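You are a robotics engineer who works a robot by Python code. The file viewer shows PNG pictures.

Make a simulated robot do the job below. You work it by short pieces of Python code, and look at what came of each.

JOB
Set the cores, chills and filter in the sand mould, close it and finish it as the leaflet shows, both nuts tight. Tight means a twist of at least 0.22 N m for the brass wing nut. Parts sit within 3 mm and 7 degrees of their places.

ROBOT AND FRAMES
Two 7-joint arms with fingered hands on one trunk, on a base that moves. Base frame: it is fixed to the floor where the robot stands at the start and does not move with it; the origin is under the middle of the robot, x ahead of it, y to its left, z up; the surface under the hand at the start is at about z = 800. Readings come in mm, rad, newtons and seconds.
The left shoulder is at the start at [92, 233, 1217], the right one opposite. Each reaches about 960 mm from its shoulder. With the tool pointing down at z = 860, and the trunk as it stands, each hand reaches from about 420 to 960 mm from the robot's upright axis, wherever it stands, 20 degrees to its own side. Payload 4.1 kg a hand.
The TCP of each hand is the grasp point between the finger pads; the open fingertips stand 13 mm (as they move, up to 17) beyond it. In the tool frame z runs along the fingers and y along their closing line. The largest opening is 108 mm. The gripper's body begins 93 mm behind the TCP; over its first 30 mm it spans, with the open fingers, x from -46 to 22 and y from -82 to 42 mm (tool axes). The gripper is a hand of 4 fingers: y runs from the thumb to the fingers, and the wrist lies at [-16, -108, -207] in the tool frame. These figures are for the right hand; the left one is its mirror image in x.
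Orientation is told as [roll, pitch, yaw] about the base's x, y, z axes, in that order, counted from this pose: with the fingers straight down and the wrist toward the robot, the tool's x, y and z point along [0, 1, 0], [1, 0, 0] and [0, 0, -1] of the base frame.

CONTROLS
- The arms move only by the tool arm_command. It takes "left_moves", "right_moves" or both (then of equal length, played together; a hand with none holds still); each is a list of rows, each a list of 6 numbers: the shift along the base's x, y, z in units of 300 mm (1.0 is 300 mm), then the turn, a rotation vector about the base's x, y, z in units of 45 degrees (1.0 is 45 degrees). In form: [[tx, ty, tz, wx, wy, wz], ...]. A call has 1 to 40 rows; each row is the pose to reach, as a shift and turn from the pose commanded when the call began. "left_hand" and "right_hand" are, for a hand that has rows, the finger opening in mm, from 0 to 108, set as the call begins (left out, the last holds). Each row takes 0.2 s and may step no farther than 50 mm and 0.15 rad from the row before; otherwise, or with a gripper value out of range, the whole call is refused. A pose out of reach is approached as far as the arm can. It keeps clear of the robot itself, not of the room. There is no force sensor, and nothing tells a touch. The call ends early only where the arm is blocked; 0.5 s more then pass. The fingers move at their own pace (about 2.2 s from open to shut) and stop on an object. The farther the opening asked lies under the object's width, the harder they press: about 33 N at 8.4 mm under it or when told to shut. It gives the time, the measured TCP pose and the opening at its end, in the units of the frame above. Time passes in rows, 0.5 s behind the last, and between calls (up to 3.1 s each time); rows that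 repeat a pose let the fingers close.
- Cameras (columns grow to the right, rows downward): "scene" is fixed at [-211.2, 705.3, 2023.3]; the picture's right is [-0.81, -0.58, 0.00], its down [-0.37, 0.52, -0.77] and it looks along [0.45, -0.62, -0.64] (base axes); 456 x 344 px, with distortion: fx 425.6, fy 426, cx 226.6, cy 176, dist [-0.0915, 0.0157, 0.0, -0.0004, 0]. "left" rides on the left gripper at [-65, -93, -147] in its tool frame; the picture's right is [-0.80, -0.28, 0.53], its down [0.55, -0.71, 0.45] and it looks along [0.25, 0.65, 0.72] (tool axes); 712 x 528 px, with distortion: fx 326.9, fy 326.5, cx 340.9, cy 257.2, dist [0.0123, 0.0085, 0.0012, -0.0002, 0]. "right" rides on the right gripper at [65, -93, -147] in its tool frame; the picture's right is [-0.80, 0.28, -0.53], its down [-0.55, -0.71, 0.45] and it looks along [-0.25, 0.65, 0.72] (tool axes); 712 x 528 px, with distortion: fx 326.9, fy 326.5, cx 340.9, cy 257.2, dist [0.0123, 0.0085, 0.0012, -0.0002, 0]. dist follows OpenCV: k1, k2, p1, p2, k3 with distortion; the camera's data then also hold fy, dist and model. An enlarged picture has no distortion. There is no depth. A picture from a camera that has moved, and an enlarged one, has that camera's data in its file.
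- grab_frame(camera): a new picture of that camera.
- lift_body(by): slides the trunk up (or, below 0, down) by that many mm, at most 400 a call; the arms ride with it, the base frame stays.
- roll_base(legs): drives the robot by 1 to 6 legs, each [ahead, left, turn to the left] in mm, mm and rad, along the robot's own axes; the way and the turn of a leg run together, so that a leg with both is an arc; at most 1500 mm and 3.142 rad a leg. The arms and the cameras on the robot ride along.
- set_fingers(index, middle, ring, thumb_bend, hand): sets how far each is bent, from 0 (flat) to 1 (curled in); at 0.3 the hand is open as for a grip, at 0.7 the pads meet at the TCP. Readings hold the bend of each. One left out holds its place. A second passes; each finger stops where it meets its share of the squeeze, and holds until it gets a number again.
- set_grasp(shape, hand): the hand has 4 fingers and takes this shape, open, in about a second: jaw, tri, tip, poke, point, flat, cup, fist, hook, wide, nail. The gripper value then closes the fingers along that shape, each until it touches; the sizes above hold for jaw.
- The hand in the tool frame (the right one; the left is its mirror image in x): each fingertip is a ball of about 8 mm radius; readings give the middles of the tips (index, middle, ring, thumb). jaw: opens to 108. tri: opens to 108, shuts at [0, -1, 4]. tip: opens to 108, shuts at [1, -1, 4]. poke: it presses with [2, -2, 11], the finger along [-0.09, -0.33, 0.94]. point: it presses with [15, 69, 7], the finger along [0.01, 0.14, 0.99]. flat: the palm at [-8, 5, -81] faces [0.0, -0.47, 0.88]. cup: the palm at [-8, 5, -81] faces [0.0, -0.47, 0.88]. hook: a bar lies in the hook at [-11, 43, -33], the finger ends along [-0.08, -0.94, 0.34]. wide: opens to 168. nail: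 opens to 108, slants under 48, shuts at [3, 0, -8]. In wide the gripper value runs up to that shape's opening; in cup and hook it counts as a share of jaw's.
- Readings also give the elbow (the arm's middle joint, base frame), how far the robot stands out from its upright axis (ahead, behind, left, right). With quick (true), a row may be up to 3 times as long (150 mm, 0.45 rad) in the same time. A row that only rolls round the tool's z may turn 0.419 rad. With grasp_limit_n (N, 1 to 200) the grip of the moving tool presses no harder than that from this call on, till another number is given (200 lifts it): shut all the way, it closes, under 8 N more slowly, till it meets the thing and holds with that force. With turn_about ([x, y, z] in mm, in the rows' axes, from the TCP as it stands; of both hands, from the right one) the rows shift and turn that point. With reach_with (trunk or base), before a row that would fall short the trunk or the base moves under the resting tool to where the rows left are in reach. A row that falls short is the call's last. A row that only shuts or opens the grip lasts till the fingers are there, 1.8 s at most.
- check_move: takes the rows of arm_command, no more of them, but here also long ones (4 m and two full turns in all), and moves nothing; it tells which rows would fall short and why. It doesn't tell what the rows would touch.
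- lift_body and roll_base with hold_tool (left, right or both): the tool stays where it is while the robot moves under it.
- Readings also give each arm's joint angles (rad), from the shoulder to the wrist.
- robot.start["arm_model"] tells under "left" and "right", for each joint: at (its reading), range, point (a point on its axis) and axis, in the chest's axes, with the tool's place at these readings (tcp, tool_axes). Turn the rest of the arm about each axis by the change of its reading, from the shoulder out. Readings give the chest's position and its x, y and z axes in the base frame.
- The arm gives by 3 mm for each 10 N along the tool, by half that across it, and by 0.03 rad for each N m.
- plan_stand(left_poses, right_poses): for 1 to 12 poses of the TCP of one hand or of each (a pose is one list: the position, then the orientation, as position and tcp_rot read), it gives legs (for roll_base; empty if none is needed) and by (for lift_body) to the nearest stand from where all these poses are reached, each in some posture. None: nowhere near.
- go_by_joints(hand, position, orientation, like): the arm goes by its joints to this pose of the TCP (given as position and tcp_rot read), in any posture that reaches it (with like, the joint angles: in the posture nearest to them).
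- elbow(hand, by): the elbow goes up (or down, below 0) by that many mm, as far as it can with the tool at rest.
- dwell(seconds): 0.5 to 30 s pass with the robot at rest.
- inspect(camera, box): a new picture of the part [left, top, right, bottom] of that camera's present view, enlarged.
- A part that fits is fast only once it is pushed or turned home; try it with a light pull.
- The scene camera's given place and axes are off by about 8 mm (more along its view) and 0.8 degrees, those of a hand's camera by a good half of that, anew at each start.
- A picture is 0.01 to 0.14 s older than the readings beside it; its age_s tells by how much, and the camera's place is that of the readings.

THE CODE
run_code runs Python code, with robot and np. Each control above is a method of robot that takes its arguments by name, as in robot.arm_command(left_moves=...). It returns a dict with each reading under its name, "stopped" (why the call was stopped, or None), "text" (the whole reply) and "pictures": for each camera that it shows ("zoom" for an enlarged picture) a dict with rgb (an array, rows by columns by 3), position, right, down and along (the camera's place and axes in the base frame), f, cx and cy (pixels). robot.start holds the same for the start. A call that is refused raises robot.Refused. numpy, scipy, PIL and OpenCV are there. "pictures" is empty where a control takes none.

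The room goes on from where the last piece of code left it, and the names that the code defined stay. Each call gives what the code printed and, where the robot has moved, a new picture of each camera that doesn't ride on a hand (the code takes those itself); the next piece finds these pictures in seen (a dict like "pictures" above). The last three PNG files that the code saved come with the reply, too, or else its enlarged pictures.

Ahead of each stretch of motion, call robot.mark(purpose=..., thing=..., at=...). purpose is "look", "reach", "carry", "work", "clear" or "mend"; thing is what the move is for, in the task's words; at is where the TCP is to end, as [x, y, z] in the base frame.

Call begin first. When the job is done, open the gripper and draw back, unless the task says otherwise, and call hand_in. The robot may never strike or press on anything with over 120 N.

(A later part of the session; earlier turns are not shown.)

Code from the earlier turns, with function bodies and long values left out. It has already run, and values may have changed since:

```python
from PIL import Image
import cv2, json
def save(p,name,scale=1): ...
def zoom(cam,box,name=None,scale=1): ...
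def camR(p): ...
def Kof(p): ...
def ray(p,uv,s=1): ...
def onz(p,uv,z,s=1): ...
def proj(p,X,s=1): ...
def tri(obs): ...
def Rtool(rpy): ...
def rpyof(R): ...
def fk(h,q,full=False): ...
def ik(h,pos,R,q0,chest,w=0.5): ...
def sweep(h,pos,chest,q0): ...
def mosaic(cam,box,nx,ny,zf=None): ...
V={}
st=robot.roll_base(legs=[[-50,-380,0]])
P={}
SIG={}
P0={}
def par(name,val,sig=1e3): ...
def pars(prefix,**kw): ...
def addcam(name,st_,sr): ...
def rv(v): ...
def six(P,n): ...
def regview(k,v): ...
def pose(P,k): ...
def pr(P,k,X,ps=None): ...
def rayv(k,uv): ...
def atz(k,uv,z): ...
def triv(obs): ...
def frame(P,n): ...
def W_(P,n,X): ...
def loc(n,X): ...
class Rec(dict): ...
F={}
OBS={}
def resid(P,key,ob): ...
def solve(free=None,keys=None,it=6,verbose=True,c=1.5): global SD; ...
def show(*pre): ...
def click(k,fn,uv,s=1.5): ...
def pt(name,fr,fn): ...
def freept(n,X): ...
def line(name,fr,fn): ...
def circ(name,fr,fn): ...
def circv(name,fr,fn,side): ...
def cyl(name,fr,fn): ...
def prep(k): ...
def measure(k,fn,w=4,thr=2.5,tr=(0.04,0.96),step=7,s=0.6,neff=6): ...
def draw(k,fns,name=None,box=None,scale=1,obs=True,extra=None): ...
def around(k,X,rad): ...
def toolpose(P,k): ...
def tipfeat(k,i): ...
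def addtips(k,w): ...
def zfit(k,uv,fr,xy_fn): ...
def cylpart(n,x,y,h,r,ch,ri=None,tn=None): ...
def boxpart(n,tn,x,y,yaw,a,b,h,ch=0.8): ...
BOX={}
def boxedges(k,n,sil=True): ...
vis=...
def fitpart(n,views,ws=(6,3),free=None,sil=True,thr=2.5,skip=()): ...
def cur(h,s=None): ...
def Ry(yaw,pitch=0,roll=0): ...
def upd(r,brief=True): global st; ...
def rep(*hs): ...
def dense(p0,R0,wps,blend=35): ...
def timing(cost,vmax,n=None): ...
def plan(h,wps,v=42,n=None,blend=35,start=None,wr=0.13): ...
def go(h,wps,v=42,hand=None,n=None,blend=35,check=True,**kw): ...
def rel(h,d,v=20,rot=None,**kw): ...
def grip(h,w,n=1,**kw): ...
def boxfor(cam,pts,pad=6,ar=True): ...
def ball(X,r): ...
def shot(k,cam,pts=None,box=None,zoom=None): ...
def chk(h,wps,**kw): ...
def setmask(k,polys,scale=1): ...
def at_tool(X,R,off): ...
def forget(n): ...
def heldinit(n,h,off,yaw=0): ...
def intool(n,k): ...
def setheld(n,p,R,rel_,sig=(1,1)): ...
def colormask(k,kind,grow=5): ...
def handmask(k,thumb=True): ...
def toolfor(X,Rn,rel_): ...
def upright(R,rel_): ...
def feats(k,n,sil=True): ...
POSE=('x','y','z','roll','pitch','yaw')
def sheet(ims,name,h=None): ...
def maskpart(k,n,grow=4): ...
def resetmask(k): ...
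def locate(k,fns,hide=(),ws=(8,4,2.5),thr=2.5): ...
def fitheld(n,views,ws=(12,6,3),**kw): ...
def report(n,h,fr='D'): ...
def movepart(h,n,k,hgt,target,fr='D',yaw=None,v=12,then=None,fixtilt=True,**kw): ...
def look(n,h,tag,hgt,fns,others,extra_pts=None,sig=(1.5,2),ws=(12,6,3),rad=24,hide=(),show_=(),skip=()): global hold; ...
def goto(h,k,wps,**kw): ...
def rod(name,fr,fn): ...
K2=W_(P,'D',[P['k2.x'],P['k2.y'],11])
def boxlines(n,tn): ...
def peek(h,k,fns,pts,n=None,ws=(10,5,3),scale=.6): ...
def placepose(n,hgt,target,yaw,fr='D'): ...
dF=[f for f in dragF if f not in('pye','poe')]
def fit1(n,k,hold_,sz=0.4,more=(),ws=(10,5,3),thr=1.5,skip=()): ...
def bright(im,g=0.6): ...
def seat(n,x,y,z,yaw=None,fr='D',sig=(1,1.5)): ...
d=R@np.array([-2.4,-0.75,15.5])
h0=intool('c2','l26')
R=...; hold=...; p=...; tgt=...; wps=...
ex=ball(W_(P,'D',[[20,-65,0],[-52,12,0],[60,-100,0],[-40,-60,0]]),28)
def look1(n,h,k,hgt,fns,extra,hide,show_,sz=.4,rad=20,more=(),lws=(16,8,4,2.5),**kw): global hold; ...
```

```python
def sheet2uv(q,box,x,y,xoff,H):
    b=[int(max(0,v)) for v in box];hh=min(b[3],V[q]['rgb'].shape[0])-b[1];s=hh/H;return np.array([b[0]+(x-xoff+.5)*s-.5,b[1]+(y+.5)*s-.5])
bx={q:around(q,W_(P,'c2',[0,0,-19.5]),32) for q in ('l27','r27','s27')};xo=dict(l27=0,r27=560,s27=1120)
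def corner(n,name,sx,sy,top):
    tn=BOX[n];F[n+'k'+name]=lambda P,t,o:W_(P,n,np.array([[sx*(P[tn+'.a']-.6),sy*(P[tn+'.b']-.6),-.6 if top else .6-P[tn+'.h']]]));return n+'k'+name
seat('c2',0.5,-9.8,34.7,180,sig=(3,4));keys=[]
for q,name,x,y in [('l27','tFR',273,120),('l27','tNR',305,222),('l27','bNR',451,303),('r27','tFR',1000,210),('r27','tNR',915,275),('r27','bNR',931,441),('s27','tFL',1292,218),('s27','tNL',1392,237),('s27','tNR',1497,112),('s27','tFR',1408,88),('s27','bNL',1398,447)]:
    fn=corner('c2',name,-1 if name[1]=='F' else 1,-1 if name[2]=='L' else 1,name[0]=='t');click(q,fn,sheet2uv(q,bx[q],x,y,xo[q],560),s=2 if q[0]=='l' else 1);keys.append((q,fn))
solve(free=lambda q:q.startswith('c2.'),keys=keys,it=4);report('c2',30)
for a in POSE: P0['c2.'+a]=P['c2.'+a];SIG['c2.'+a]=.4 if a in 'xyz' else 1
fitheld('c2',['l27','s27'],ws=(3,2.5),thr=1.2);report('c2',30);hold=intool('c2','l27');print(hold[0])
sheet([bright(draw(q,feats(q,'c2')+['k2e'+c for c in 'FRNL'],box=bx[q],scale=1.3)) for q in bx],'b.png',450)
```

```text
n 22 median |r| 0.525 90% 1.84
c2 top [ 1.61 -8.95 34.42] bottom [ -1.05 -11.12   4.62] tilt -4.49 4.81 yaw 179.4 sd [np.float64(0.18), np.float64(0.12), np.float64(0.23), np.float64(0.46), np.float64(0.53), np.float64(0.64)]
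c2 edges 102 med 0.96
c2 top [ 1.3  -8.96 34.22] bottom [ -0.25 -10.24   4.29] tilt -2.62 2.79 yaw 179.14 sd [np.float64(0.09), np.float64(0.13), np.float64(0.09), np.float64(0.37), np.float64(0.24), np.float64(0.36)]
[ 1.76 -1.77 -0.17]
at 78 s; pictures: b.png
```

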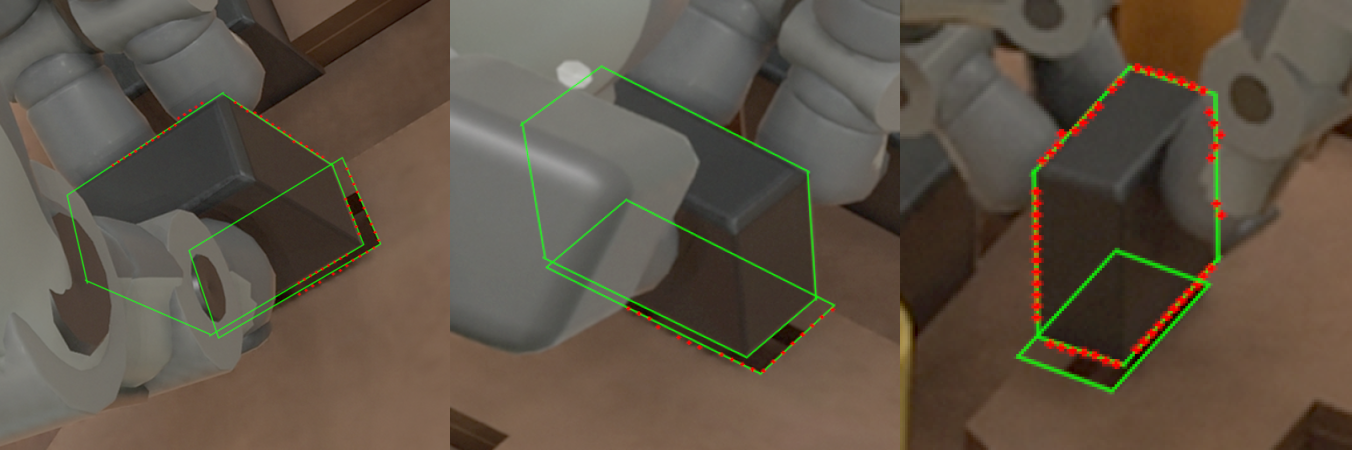

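```python
P['c2.roll'],P['c2.pitch']=-3.2,3.4
hold=intool('c2','l27')
movepart('left','c2','l27',30,[P['k2.x']+0.5,P['k2.y'],2.0],yaw=180,v=6);rep('left')
def look3(n,tag,hgt,fns,extra,hide,show_,cams=('left','right','scene'),use=None,sig=(.7,1.5),ws=(5,3,2.5),thr=1.3,rad=20,skip=()):
    global hold
    h=cams[0];setheld(n,*cur(h),hold);X=W_(P,n,[[0,0,-3],[0,0,-hgt-6]]);vs=[]
    for cam in cams:
        k=cam[0]+tag;vs.append(k)
        shot(k,cam,pts=np.vstack([ball(X,rad),extra]) if cam==h else ball(X,rad+22),zoom=3.8 if cam==h else 5)
        if cam!='scene': locate(k,fns,[n]+list(hide),ws=(16,8,4,2.5) if cam==h else (8,4,2.5),thr=1.8)
    setheld(n,*toolpose(P,vs[0]),hold,sig=sig)
    fitheld(n,[k for k in vs if use is None or k[0] in use],ws=ws,thr=thr,skip=skip);hold=intool(n,vs[0]);print('in tool',hold[0])
    sheet([bright(draw(q,feats(q,n)+show_,box=around(q,W_(P,n,[0,0,-hgt*.65]),rad*1.6),scale=1.3)) for q in vs],'b.png',480)
look3('c2','28',30,dF,ex,['ye','or','c1'],['k2e'+c for c in 'FRNL'],use='ls');report('c2',30)
```

```text
shift [ 1.01 -0.94 -2.2 ] turn [ 3.23 -3.38  0.85]
left joints allow a turn about the tool's z of: [2.269, -0.698]
left [ 543.3 -601.5  903.6] [ 2.64 -3.55  4.41] w 10.8 tips [[-10.2, 11.6, 4.7], [9.2, 12.0, 4.4], [26.7, -7.7, -61.9], [0.2, -15.8, 3.9]] bend [0.66, 0.67, 0.96, 0.65] q [ 1.52 -0.04 -1.85  1.37  0.84 -1.33  2.09]
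l28 edges 229 med 0.33 [-0.65  0.11 -0.35] [-0.33 -0.8   0.24]
r28 edges 61 med 0.24 [-0.07 -0.12  0.14] [-0.09 -0.28  0.  ]
c2 edges 105 med 0.45
in tool [ 1.81 -2.04 -0.17]
c2 top [ 1.36 -9.72 31.73] bottom [ 1.78 -9.71  1.73] tilt 0.09 -0.81 yaw -180.14 sd [np.float64(0.08), np.float64(0.11), np.float64(0.09), np.float64(0.32), np.float64(0.21), np.float64(0.31)]
at 79 s; pictures: scene, b.png
```

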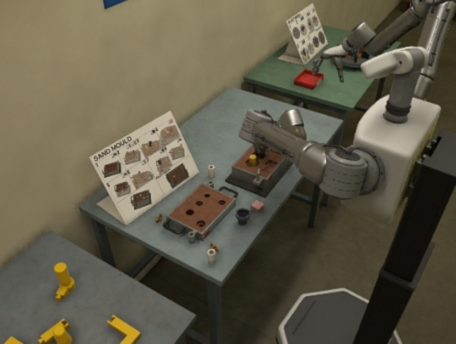

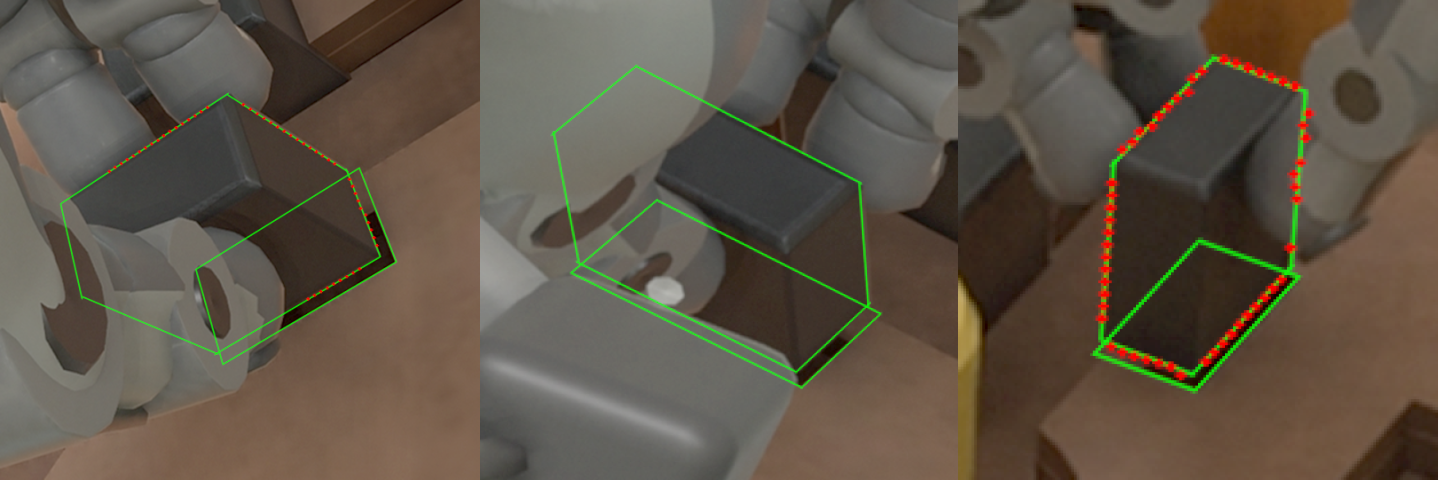

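```python
p,R=cur('left')
go('left',[(p+[0.4,-0.2,-5],R),(p+[0.2,-0.2,-11],R),(p+[0.2,-0.2,-17.6],R)],v=5,blend=2,check=False);rep('left')
look3('c2','29',30,dF,ex,['ye','or','c1'],['k2e'+c for c in 'FRNL'],use='ls',cams=('left','scene'),skip=('bR','bN','bF','bL'));report('c2',30)
```

```text
left joints allow a turn about the tool's z of: [1.396, -0.698]
left [ 544.8 -600.3  886.3] [ 2.64 -3.55  4.41] w 10.8 tips [[-10.2, 11.6, 4.7], [9.2, 12.0, 4.4], [26.7, -7.7, -61.9], [0.2, -15.8, 3.9]] bend [0.66, 0.67, 0.96, 0.65] q [ 1.4  -0.05 -1.77  1.31  0.72 -1.38  2.01]
l29 edges 229 med 0.34 [0.06 1.27 0.53] [ 0.54 -2.37  1.08]
c2 edges 42 med 0.42
in tool [ 1.7  -2.18 -0.43]
c2 top [ 1.26 -9.45 15.17] bottom [  1.55  -9.41 -14.83] tilt 0.12 -0.56 yaw -181.03 sd [np.float64(0.14), np.float64(0.14), np.float64(0.13), np.float64(0.6), np.float64(0.51), np.float64(0.48)]
at 81 s; pictures: scene, b.png
```

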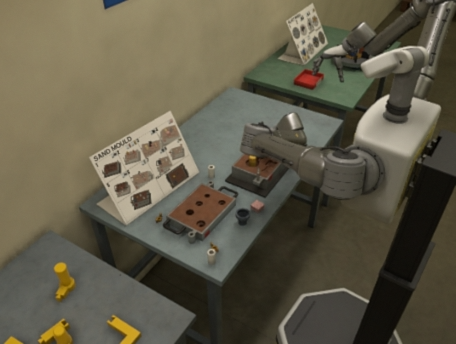

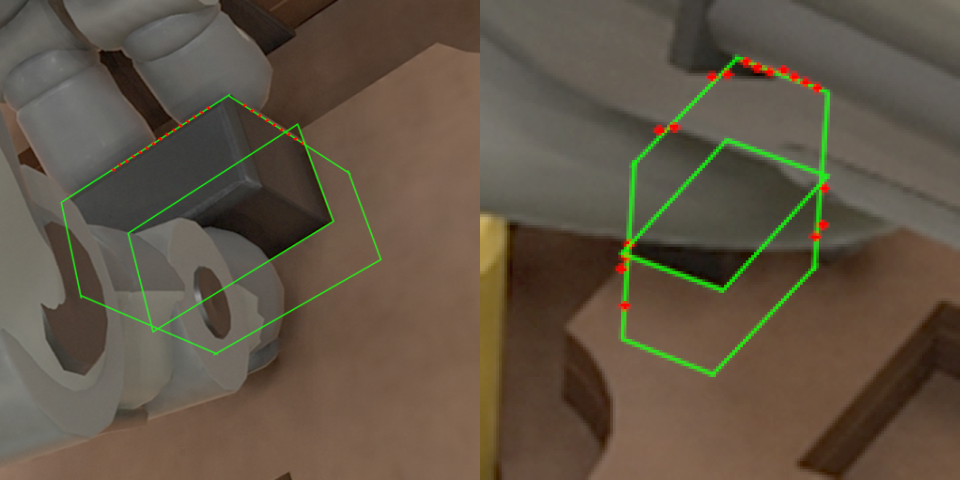

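```python
rel('left',[0,0,-1.3],v=3,check=False)
robot.mark(purpose='clear',thing='chill',at=[545,-600,945])
grip('left',20)
p,R0_=cur('left')
rel('left',[0,0,30],v=18,check=False)
R=Ry(P['fi.yaw']-90);tgt=at_tool([P['fi.x'],P['fi.y'],823.0],R,[0.3,0,0]);show('fi.','fl.')
p,R0_=cur('left')
wps=[(p+[0,0,60],R0_),(tgt+[15,-30,160],None),(tgt+[0,0,100],R),(tgt+[0,0,22],R)]
KF=W_(P,'D',[P['kf.x'],P['kf.y'],11])
robot.mark(purpose='reach',thing='filter',at=tgt.tolist())
go('left',wps,v=42,blend=45,hand=54);rep('left');print(st['left_elbow'])
shot('r30','right',pts=np.vstack([ball(W_(P,'D',[[39,-10,0],[20,-65,20],[20,50,15],[-52,12,0]]),35)]),zoom=5)
shot('s30','scene',pts=np.vstack([ball(W_(P,'D',[[39,-10,0],[20,-65,20],[20,50,15],[-52,12,0]]),35)]))
seat('c1',P['k1.x'],P['k1.y'],11.7,180,sig=(1.5,1));seat('c2',P['k2.x'],P['k2.y'],11.7,180,sig=(1.5,1))
peek('left','l30',feats('l2','fi')+['DesL','DesN'],np.vstack([ball(W_(P,'fi',[0,0,-10]),35),ball(W_(P,'D',[-60,100,0]),30)]),None)
fns=feats('l30','fi')+['DesL','DesN','pinLA','pinLB'];locate('l30',fns);print(intool('fi','l30')[0]);draw('l30',fns,'a.png',scale=.6)
sheet([draw(k,sum([feats(k,n) for n in('c1','c2','ye','or')],[]),obs=False) for k in('r30','s30')],'b.png',560)
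```

```text
left joints allow a turn about the tool's z of: [1.396, -0.698]
left joints allow a turn about the tool's z of: [1.396, -0.698]
left joints allow a turn about the tool's z of: [1.396, -0.698]
fi. x 424.69(0.33)  y -376.41(0.24)  z 823.05(0.41)  yaw -5.98(0.15)  roll 0.00(-1.00)  pitch 0.00(-1.00)
fl. a 19.82(0.05)  b 19.88(0.06)  h 23.30(0.18)  c -0.19(0.14)
left joints allow a turn about the tool's z of: [3.142, -2.793]
left [ 424.1 -376.3  846.4] [  0.29   0.34 -95.8 ] w 48.7 tips [[-9.5, 34.4, 4.7], [8.9, 33.7, 5.0], [26.5, -8.5, -60.2], [3.0, -34.9, 3.7]] bend [0.5, 0.5, 0.95, 0.52] q [ 1.45  0.65 -2.19  1.9   0.51 -0.08  0.68]
[406.9, -25.5, 1288.2]
l30 edges 109 med 1.59 [-0.34 -0.95 -0.92] [ 0.51  1.3  -0.1 ]
l30 edges 106 med 0.98 [-0.78 -0.44 -0.18] [-0.19  0.74 -0.74]
[ 1.41 -1.36 23.35]
at 89 s; pictures: scene, a.png, b.png
```

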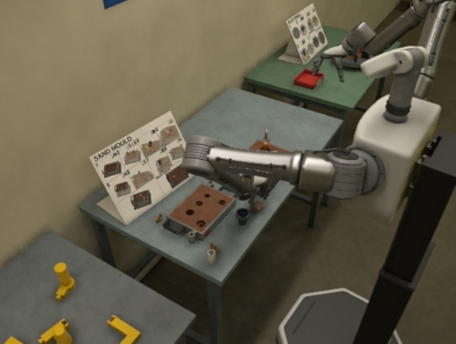

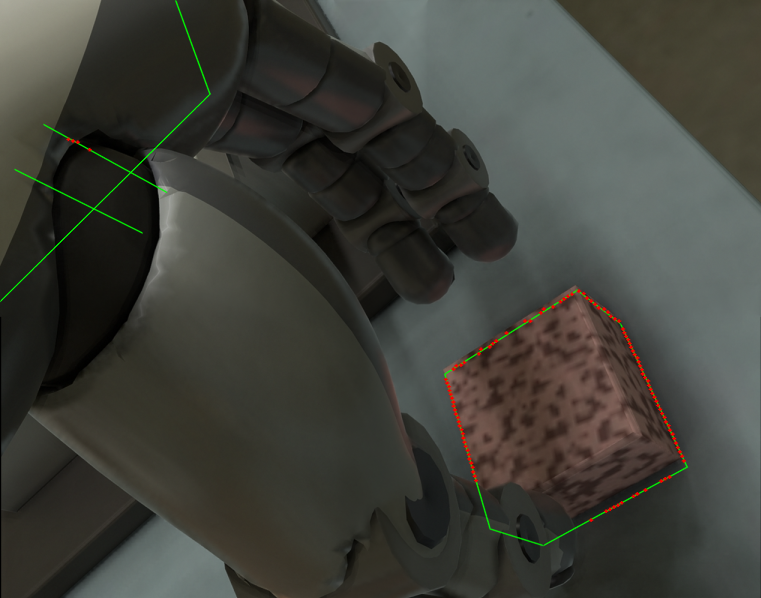

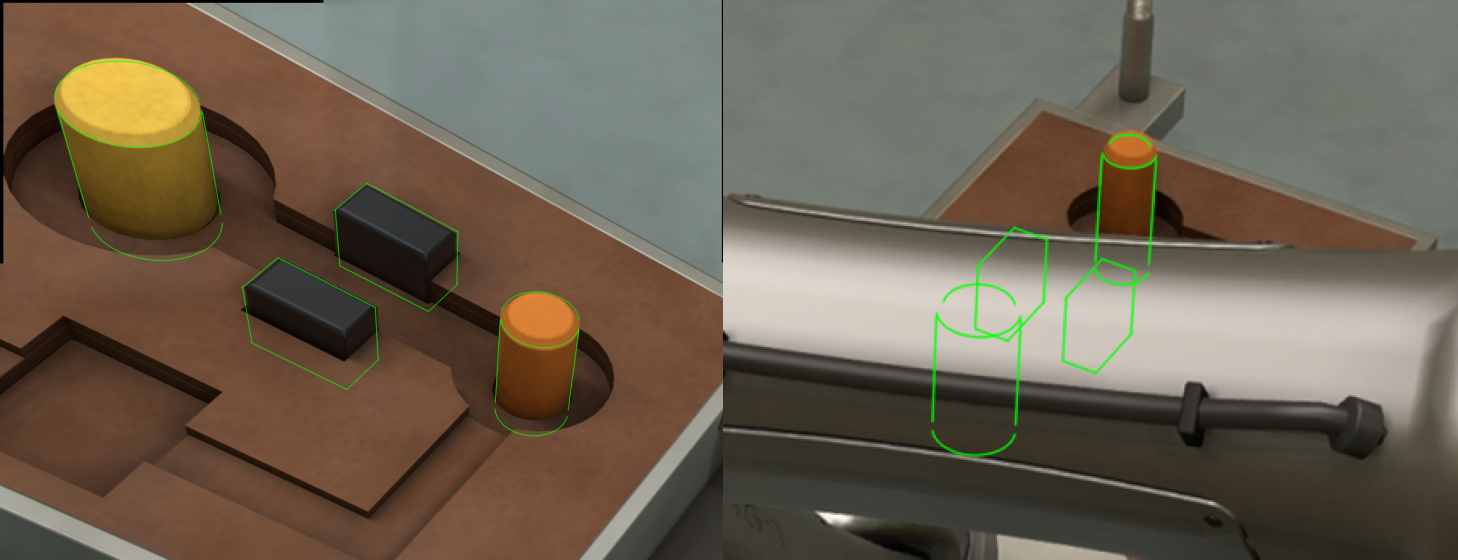

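```python
for q,v_ in (('fl.a',20),('fl.b',20),('fl.h',24),('fl.c',.5)): P[q]=P0[q]=v_;SIG[q]=0.02
P['fi.z']=P0['fi.z']=824.4;SIG['fi.z']=.3
fitpart('fi',vis['fi']+['l30'],ws=(5,3));show('fi.');h0=intool('fi','l30');print(h0[0])
p,R=cur('left');d=R@(h0[0]-np.array([0.3,0,-1.3]))
go('left',[(p+d*[1,1,0.4],R),(p+d,R)],v=12,blend=3,check=False);rep('left')
shot('l31','left',pts=ball(W_(P,'fi',[0,0,-10]),35),zoom=4);fns=feats('l31','fi');locate('l31',fns);h0=intool('fi','l31');print(h0[0]);draw('l31',fns,'a.png',scale=.7)
ok=abs(h0[0][0])<4 and abs(h0[0][1])<2.5 and -3<h0[0][2]<0.3
if ok:
    grip('left',36.8,grasp_limit_n=10);rep('left')
    robot.mark(purpose='carry',thing='filter',at=KF.tolist())
    p,R0_=cur('left')
    hold=(np.array([h0[0][0],-1,h0[0][2]]),h0[1])
    tgt,R=placepose('fi',24,[P['kf.x'],P['kf.y'],6],0);print(tgt,np.degrees(rpyof(R)))
    wps=[(p+[0,0,155],R0_),(tgt+[0,0,80],R),(tgt,R)]
    print(robot.check_move(left_moves=plan('left',wps,blend=45).tolist())['text'])
```

```text
fi. x 424.71(0.03)  y -376.39(0.04)  z 823.51(0.08)  yaw -6.21(0.14)  roll 0.00(-1.00)  pitch 0.00(-1.00)
[ 1.44 -1.39 22.88]
left joints allow a turn about the tool's z of: [3.316, -2.443]
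left [ 424.8 -374.1  820.2] [  0.29   0.34 -95.8 ] w 48.7 tips [[-9.5, 34.4, 4.7], [8.9, 33.7, 5.0], [26.5, -8.5, -60.2], [3.0, -34.9, 3.7]] bend [0.5, 0.5, 0.95, 0.52] q [ 1.4   0.63 -2.18  1.84  0.5  -0.07  0.66]
l31 edges 97 med 1.52 [-0.02  0.28  0.4 ] [ 0.02 -0.3  -0.01]
[ 0.35  3.29 -1.81]
at 91 s; pictures: scene, a.png
```

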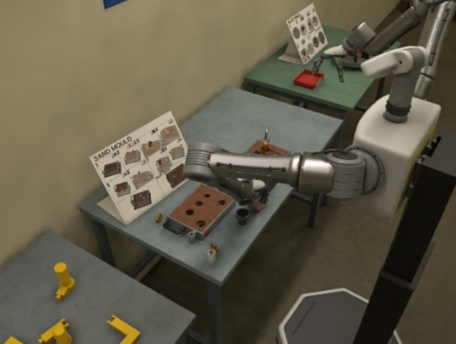

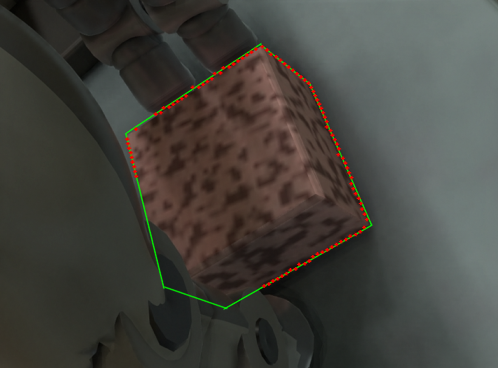

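```python
grip('left',36.8,grasp_limit_n=10);rep('left')
robot.mark(purpose='carry',thing='filter',at=KF.tolist())
rel('left',[0,0,40],v=20,check=False);rep('left')
hold=(np.array([h0[0][0],-0.3,h0[0][2]]),h0[1])
setheld('fi',*cur('left'),hold,sig=(1.5,2));X=W_(P,'fi',[0,0,-12])
shot('l32','left',pts=ball(X,33),zoom=4.5);shot('s32','scene',pts=ball(X,45));shot('r32','right',pts=ball(X,45));resetmask('l32')
sheet([draw(k,feats(k,'fi')) for k in ('l32','s32','r32')],'b.png',500)
```

```text
left joints allow a turn about the tool's z of: [3.316, -2.443]
left [ 424.6 -374.1  820.3] [  0.29   0.34 -95.8 ] w 37.1 tips [[-9.3, 26.0, 4.9], [9.0, 26.8, 5.4], [26.5, -8.5, -60.2], [2.6, -27.8, 3.8]] bend [0.56, 0.56, 0.95, 0.56] q [ 1.4   0.63 -2.18  1.84  0.5  -0.07  0.66]
left joints allow a turn about the tool's z of: [3.142, -2.094]
left [ 427.8 -374.   861.1] [  0.29   0.34 -95.8 ] w 36.9 tips [[-9.4, 25.0, 4.4], [8.8, 25.8, 4.0], [27.5, -7.2, -63.3], [1.8, -25.7, 2.6]] bend [0.57, 0.57, 0.98, 0.56] q [ 1.49  0.66 -2.2   1.92  0.52 -0.07  0.69]
Traceback (most recent call last):
  File "code60", line 7, in <module>
    shot('l32','left',pts=ball(X,33),zoom=4.5);shot('s32','scene',pts=ball(X,45));shot('r32','right',pts=ball(X,45));resetmask('l32')
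                                                                                  ~~~~^^^^^^^^^^^^^^^^^^^^^^^^^^^^^^
  File "code10", line 14, in mosaic
    res=robot.inspect(camera=cam,box=[int(round(x)) for x in bx]); tiles.append(res['pictures']['zoom'])
Refused: the box must be [left, top, right, bottom]
at 94 s; pictures: scene, 368_zoom.png, 370_zoom.png
```

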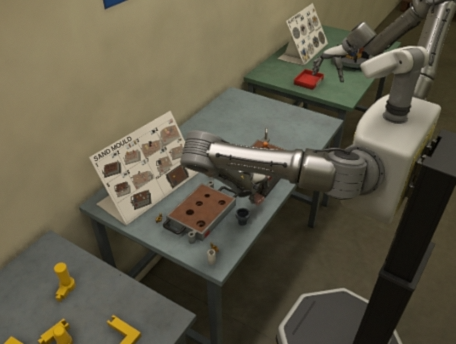

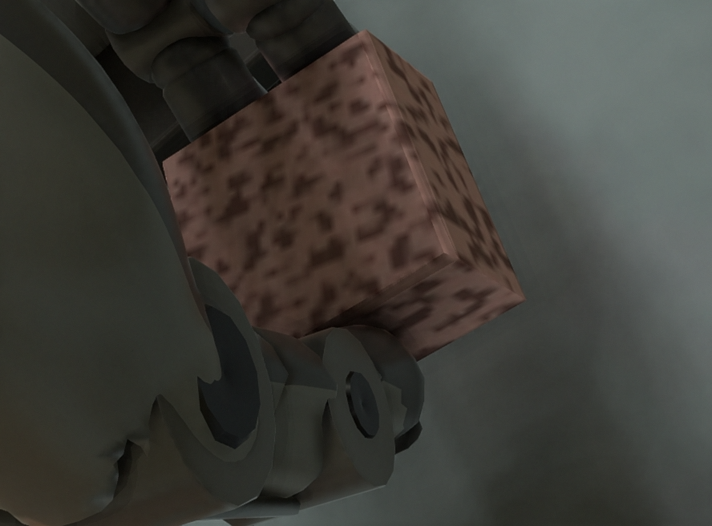

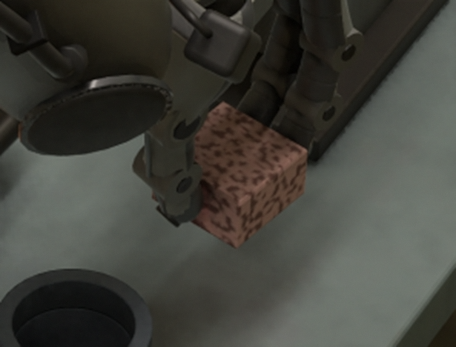

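```python
boxpart('f0','fl',424.7,-376.4,-6.1,20,20,24);boxlines('f0','fl');P['f0.z']=P0['f0.z']=823.3;SIG['f0.z']=2
SIG['fl.h']=2;SIG['fl.a']=SIG['fl.b']=.3;P['fl.h']=22.8
fitpart('f0',['r0','s0','s1','l2','l4','l30','l31'],ws=(5,3,2),free=lambda q:q.startswith('f0.') or q.startswith('fl.'));show('f0.','fl.');forget('f0')
for q in ('fl.a','fl.b','fl.h'): P0[q]=P[q];SIG[q]=.02
FH=P['fl.h']
setheld('fi',*toolpose(P,'l32'),hold,sig=(1.5,2))
fitheld('fi',['l32','s32'],ws=(12,6,3));hold=intool('fi','l32');print(hold)
sheet([draw(k,feats(k,'fi')) for k in ('l32','s32')],'a.png',400)
tgt,R=placepose('fi',FH,[P['kf.x'],P['kf.y'],6],0);print(tgt,np.degrees(rpyof(R)))
p,R0_=cur('left')
wps=[(p+[0,0,120],R0_),(tgt+[0,0,80],R),(tgt,R)]
print(robot.check_move(left_moves=plan('left',wps,blend=40).tolist())['text'])
```

```text
f0. x 424.80(0.03)  y -376.42(0.04)  z 823.07(0.08)  yaw -5.99(0.11)  roll 0.00(-1.00)  pitch 0.00(-1.00)
fl. a 20.12(0.03)  b 20.06(0.04)  h 23.48(0.11)  c 0.49(0.02)
fi edges 169 med 1.48
(array([ 0.67, -0.46, -2.95]), array([[ 1.  ,  0.04,  0.02],
       [ 0.03, -1.  ,  0.04],
       [ 0.02, -0.04, -1.  ]]))
[ 487.06 -582.1   899.  ] [  1.03  -2.55 -84.26]
every row is in reach
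left fingertips at the last pose, as now bent (base frame): [[477.0, -609.0, 896.0], [496.0, -608.0, 897.0], [509.0, -570.0, 963.0], [484.0, -557.0, 895.0]]
at 94 s; pictures: scene, a.png
```

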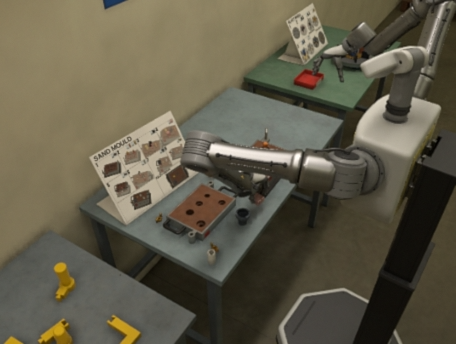

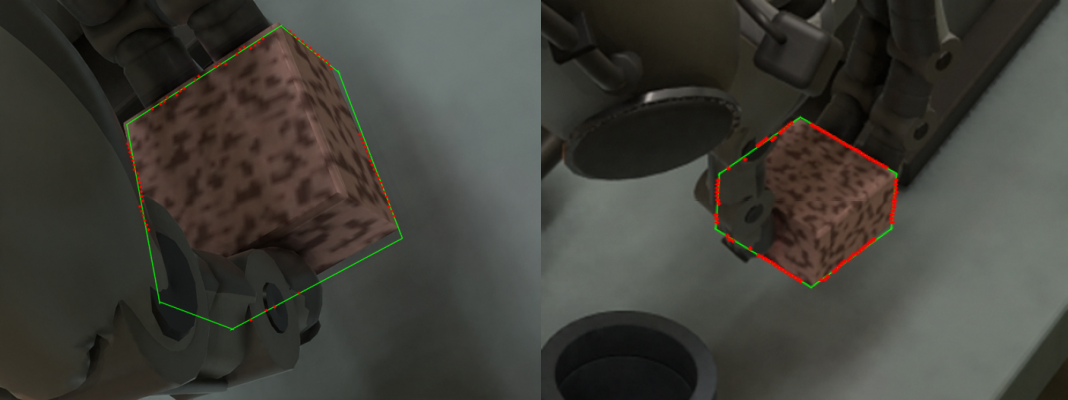

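```python
P['fl.h']=P0['fl.h']=22;P['fl.a']=P0['fl.a']=P['fl.b']=P0['fl.b']=20
setheld('fi',*toolpose(P,'l32'),(np.array([.35,0.5,-2.3]),h0[1]),sig=(1.5,2))
SIG['fl.h']=1
fitpart('fi',['l32','s32'],ws=(10,6,3,2),free=lambda q:q.startswith('fi.') or q=='fl.h',thr=1.5);show('fi.','fl.')
hold=intool('fi','l32');print(hold,np.median(np.abs(np.concatenate([resid(P,q,OBS[q]) for q in OBS if q[1].startswith('fi')]))))
sheet([draw(k,feats(k,'fi')) for k in ('l32','s32')],'a.png',450)
```

```text
fi. x 427.00(0.14)  y -376.37(0.19)  z 863.56(0.17)  yaw -6.77(0.23)  roll -0.35(0.50)  pitch 0.34(0.39)
fl. a 20.00(0.03)  b 20.00(0.04)  h 22.57(0.14)  c 0.49(0.02)
(array([ 0.78,  0.37, -2.07]), array([[ 1.  ,  0.02,  0.01],
       [ 0.02, -1.  , -0.01],
       [ 0.01,  0.01, -1.  ]])) 0.9226241942595388
at 94 s; pictures: a.png
```

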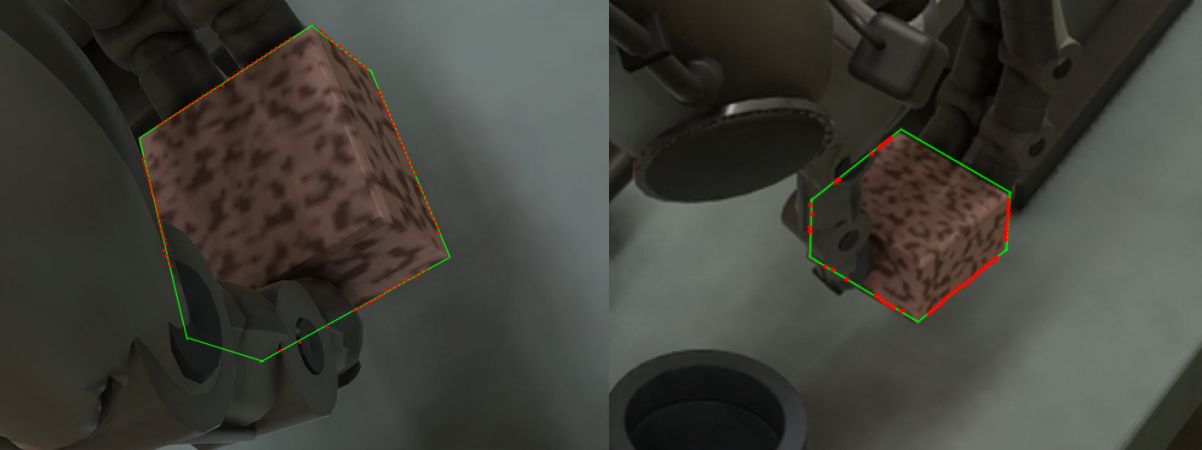

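```python
P['fl.h']=P0['fl.h']=FH=22.2;SIG['fl.h']=.02
hold=(np.array([0.75,0.2,-1.9]),hold[1])
tgt,R=placepose('fi',FH,[P['kf.x'],P['kf.y'],5],0)
p,R0_=cur('left')
go('left',[(p+[0,0,120],R0_),(tgt+[0,0,80],R),(tgt,R)],v=40,blend=40);rep('left')
line('kfeR2','D',lambda P:[[P['kf.x']+P['kf.a'],P['kf.y']-P['kf.b'],0],[P['kf.x']+8,P['kf.y']-P['kf.b'],0]])
P['kf.b']=P0['kf.b']=20.6
ex=ball(W_(P,'D',[[-86,-40,0],[-86,70,0],[-52,-65,0],[-52,75,0]]),18)
look3('fi','33',FH,dF,ex,['ye','or','c1','c2'],['kfe'+c for c in 'FRNL'],use='lr',rad=33,ws=(8,4,2.5),sig=(1,1.5));report('fi',FH);print(P['kf.x'],P['kf.y'])
```

```text
left joints allow a turn about the tool's z of: [1.222, -2.618]
left [ 486.  -584.1  898.9] [  0.11   0.46 -85.31] w 35.2 tips [[-8.7, 25.9, 4.6], [9.2, 25.4, 5.0], [27.2, -7.0, -61.2], [3.0, -28.2, 3.0]] bend [0.56, 0.56, 0.96, 0.57] q [ 1.68  0.19 -2.14  1.55  0.86 -0.09  0.93]
l33 edges 80 med 0.41 [-0.31  0.9  -0.17] [ 1.44  0.65 -0.95]
r33 edges 84 med 0.36 [-0.19  0.01  0.18] [-0.11 -0.37 -0.62]
fi edges 175 med 0.47
in tool [ 0.88  0.6  -1.99]
fi top [-53.74   8.98  27.8 ] bottom [-53.89   9.64   5.61] tilt 1.67 0.48 yaw 0.79 sd [np.float64(0.09), np.float64(0.11), np.float64(0.14), np.float64(0.45), np.float64(0.31), np.float64(0.17)]
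-51.73440526075054 11.876737714895407
at 97 s; pictures: scene, b.png
```

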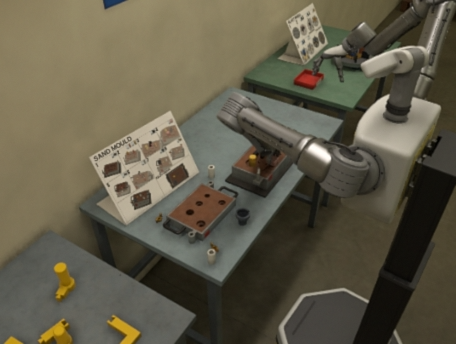

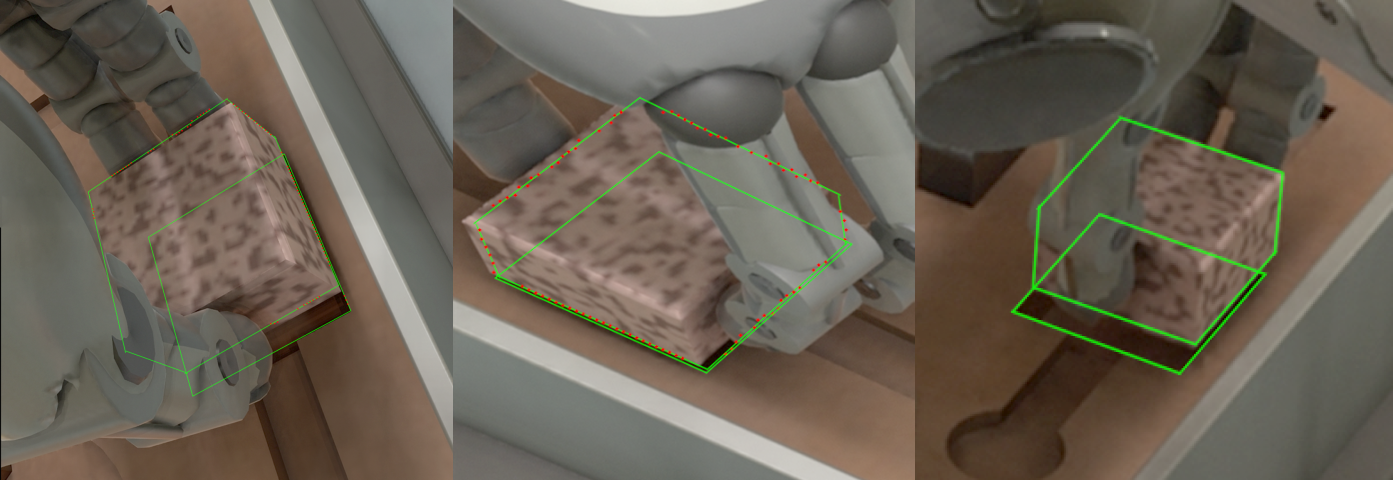

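```python
CROP=[]
def crops(views,X,rad,H=560,name='b.png',fns=None,g=.7):
    global CROP;CROP=[];ims=[]
    for i,k in enumerate(views):
        b=around(k,X,rad);s=H/(b[2]-b[0]);A=np.array([[s,0,-b[0]*s],[0,s,-b[1]*s]])
        im=bright(cv2.warpAffine(V[k]['rgb'],A,(H,H),flags=cv2.INTER_CUBIC),g);ps=pose(P,k)
        for fn in (fns(k) if callable(fns) else fns or []):
            u=(pr(P,k,F[fn](P,np.linspace(0,1,60),ps[0]),ps)-b[:2])*s
            cv2.polylines(im,[np.round((u*16).clip(-1e6,1e6)).astype(np.int32)],False,(0,255,0),1,cv2.LINE_AA,4)
        ims.append(im);CROP.append((k,b,s,i*H,H))
    Image.fromarray(np.hstack(ims)).save(name)
def cuv(x,y):
    k,b,s,xo,H=CROP[int(x//CROP[0][4])];return k,np.array([b[0]+(x-xo)/s,b[1]+y/s]),s
def fitclicks(n,items,sig=(2,3),px=2.0):
    forget(n);keys=[]
    for a in POSE:
        if n+'.'+a in P: P0[n+'.'+a]=P[n+'.'+a];SIG[n+'.'+a]=sig[0] if a in 'xyz' else sig[1]
    for fn,x,y in items:
        k,uv,s=cuv(x,y);click(k,fn,uv,s=px/s);keys.append((k,fn))
    solve(free=lambda q:q in [n+'.'+a for a in POSE],keys=keys,it=4)
    print([np.round(resid(P,q,OBS[q])*px,1).tolist() for q in keys])
crops(['l33','r33','s33'],W_(P,'fi',[0,0,-13]),38)
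```

```text
at 97 s; pictures: b.png
```

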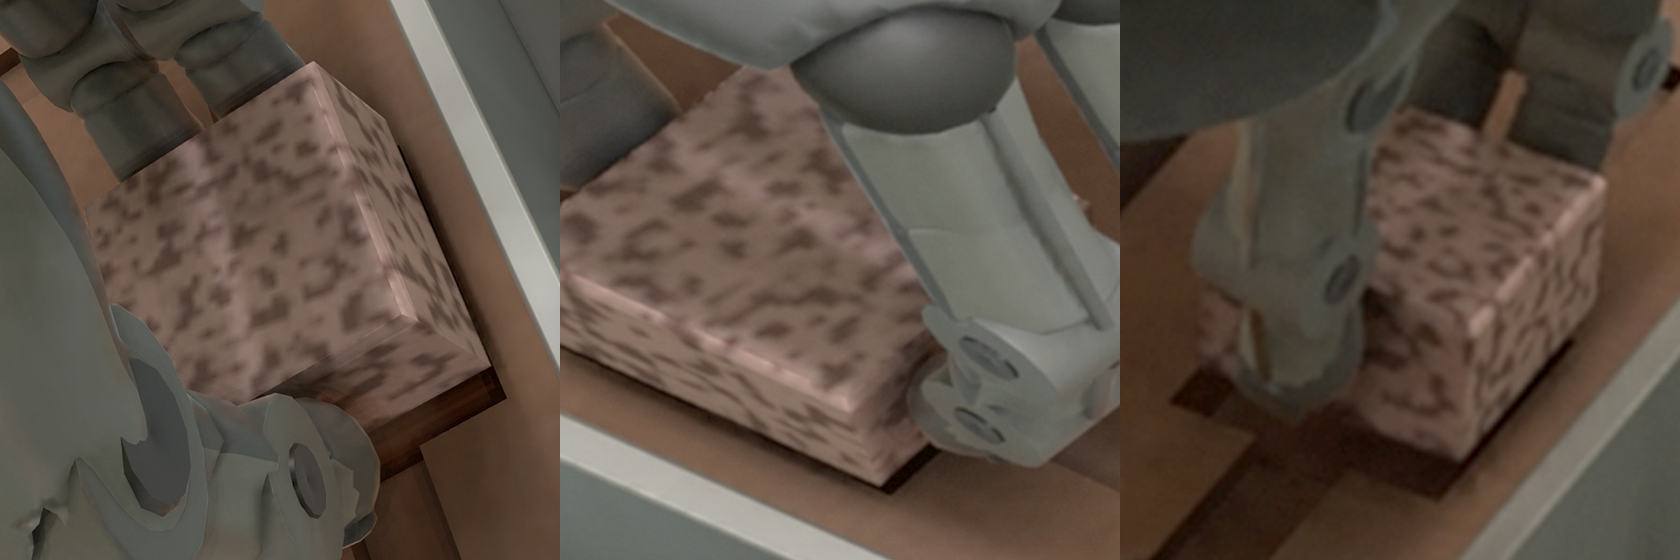

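```python
for nm in ('NR','NL','FR','FL'):
    sx=1 if nm[0]=='F' else -1;sy=1 if nm[1]=='L' else -1
    F['fikt'+nm]=lambda P,t,o,sx=sx,sy=sy:W_(P,'fi',np.array([[sx*19.5,sy*19.5,-.5]]))
    F['fikb'+nm]=lambda P,t,o,sx=sx,sy=sy:W_(P,'fi',np.array([[sx*19.9,sy*19.9,-22.]]))
fitclicks('fi',[('fiktNR',316,63),('fiktNL',407,316),('fikbNR',384,119),('fikbNL',490,366),('fiktFR',86,208),('fiktNR',850,408),('fikbNR',881,486),('fiktNR',1603,180),('fiktNL',1472,326),('fikbNL',1467,462)])
FH=22;report('fi',FH);hold=intool('fi','l33');print(hold[0])
movepart('left','fi','l33',FH,[P['kf.x'],P['kf.y'],1.8],yaw=0,v=5);rep('left')
def snap(n,h,tag,hgt,fns,extra,hide,cams,rad):
    setheld(n,*cur(h),hold);X=W_(P,n,[[0,0,-3],[0,0,-hgt-6]]);vs=[]
    for cam in cams:
        k=cam[0]+tag;vs.append(k)
        shot(k,cam,pts=np.vstack([ball(X,rad),extra]) if cam!='scene' else ball(X,rad+22),zoom=3.8 if cam==h else 5)
        if cam!='scene': locate(k,fns,[n]+list(hide),ws=(16,8,4,2.5) if cam==h else (8,4,2.5),thr=1.8)
    setheld(n,*toolpose(P,vs[0]),hold);return vs
vs=snap('fi','left','34',FH,dF,ex,['ye','or','c1','c2'],('left','right','scene'),33);report('fi',FH)
crops(vs,W_(P,'fi',[0,0,-13]),38,fns=lambda k:feats(k,'fi')+['kfe'+c for c in 'FRNL'])
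```

```text
n 20 median |r| 0.792 90% 1.88
[[-6.0, -0.8], [2.6, -1.6], [2.3, 0.7], [0.4, -2.2], [-1.0, -1.0], [1.0, -0.2], [-2.0, 0.5], [-2.6, 0.5], [-1.6, 3.5], [-8.3, -3.5]]
fi top [-54.35  10.4   28.62] bottom [-54.15  10.69   6.62] tilt 0.81 -0.49 yaw 0.34 sd [np.float64(0.15), np.float64(0.14), np.float64(0.23), np.float64(0.42), np.float64(0.47), np.float64(0.27)]
[ 0.3  -0.83 -2.79]
shift [ 2.49  1.61 -4.8 ] turn [-0.8   0.49 -0.34]
left joints allow a turn about the tool's z of: [1.222, -2.618]
left [ 487.3 -581.1  893.6] [  0.17  -0.4  -85.77] w 35.2 tips [[-8.7, 25.9, 4.6], [9.2, 25.4, 5.0], [27.2, -7.0, -61.2], [3.0, -28.2, 3.0]] bend [0.56, 0.56, 0.96, 0.57] q [ 1.66  0.2  -2.14  1.54  0.84 -0.07  0.91]
l34 edges 92 med 0.68 [ 0.07  0.56 -0.01] [ 0.84 -0.71  0.16]
r34 edges 124 med 0.43 [-0.23 -0.04  0.28] [ 0.06 -0.26 -0.9 ]
fi top [-51.95  13.09  23.43] bottom [-51.74  13.08   1.43] tilt -0.0 -0.54 yaw -0.1 sd [np.float64(0.15), np.float64(0.14), np.float64(0.23), np.float64(0.42), np.float64(0.47), np.float64(0.27)]
at 98 s; pictures: scene, b.png
```

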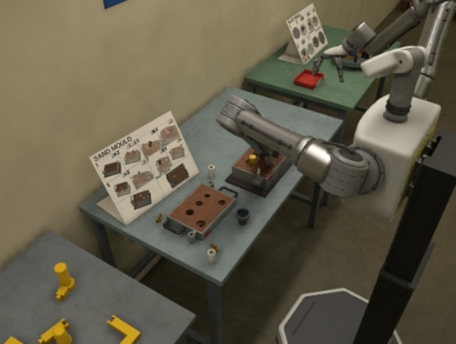

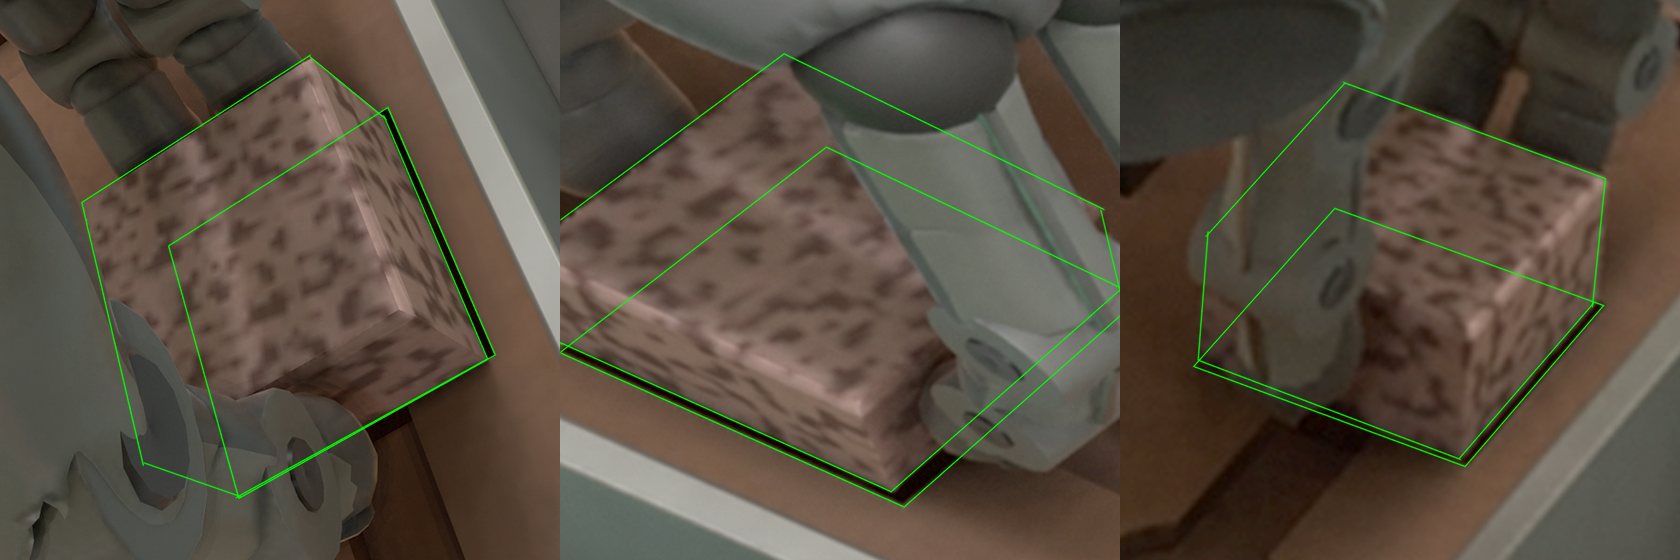

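```python
rel('left',[0.1,-1.0,-0.5],v=3,check=False);rep('left')
vs=snap('fi','left','35',FH,dF,ex,['ye','or','c1','c2'],('left','right','scene'),33);report('fi',FH)
crops(vs,W_(P,'fi',[-10,0,-18]),32,fns=lambda k:feats(k,'fi')+['kfe'+c for c in 'FRNL'],H=500)
```

```text
left joints allow a turn about the tool's z of: [1.222, -2.618]
left [ 487.2 -582.9  892. ] [  0.17  -0.4  -85.77] w 35.2 tips [[-8.7, 25.9, 4.6], [9.2, 25.4, 5.0], [27.2, -7.0, -61.2], [3.0, -28.2, 3.0]] bend [0.56, 0.56, 0.96, 0.57] q [ 1.66  0.2  -2.14  1.53  0.84 -0.07  0.92]
l35 edges 69 med 0.39 [-0.09  0.5  -0.44] [ 0.61  0.5  -0.89]
r35 edges 123 med 0.43 [-0.25 -0.02  0.29] [ 0.15 -0.23 -1.29]
fi top [-51.95  12.21  23.58] bottom [-51.77  12.19   1.58] tilt -0.03 -0.49 yaw -0.14 sd [np.float64(0.15), np.float64(0.14), np.float64(0.23), np.float64(0.42), np.float64(0.47), np.float64(0.27)]
at 99 s; pictures: scene, b.png
```

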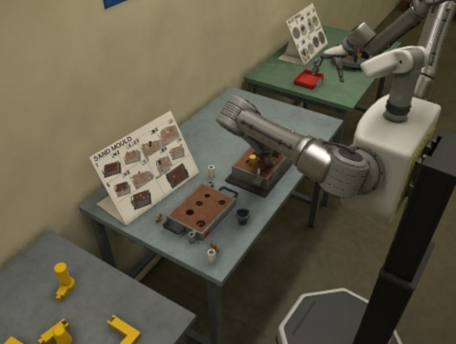

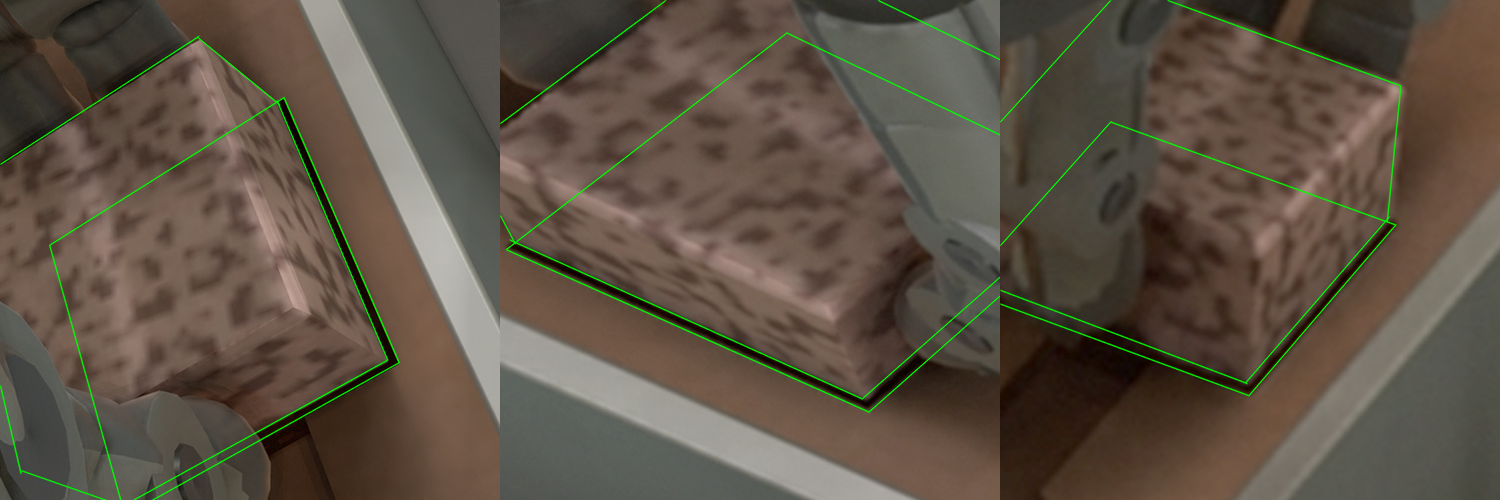

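```python
rel('left',[0,-0.15,-8.6],v=3,check=False);rep('left')
vs=snap('fi','left','36',FH,dF,ex,['ye','or','c1','c2'],('left','right'),33);report('fi',FH)
crops(vs,W_(P,'fi',[-10,0,-14]),32,fns=lambda k:feats(k,'fi')+['kfe'+c for c in 'FRNL'],H=450)
```

```text
left joints allow a turn about the tool's z of: [1.222, -2.443]
left [ 486.3 -583.   884.8] [  0.17  -0.4  -85.77] w 35.2 tips [[-8.7, 25.9, 4.6], [8.8, 25.7, 3.9], [27.2, -7.0, -61.2], [3.0, -28.2, 3.0]] bend [0.56, 0.56, 0.96, 0.57] q [ 1.64  0.2  -2.14  1.52  0.84 -0.08  0.91]
l36 edges 68 med 0.29 [-0.46  1.02 -0.12] [ 0.9   0.39 -0.39]
r36 edges 120 med 0.41 [-0.23 -0.04  0.28] [ 0.05 -0.21 -0.88]
fi top [-52.48  12.18  15.96] bottom [-52.31  12.1   -6.04] tilt -0.16 -0.46 yaw -0.19 sd [np.float64(0.15), np.float64(0.14), np.float64(0.23), np.float64(0.42), np.float64(0.47), np.float64(0.27)]
at 100 s; pictures: scene, b.png
```

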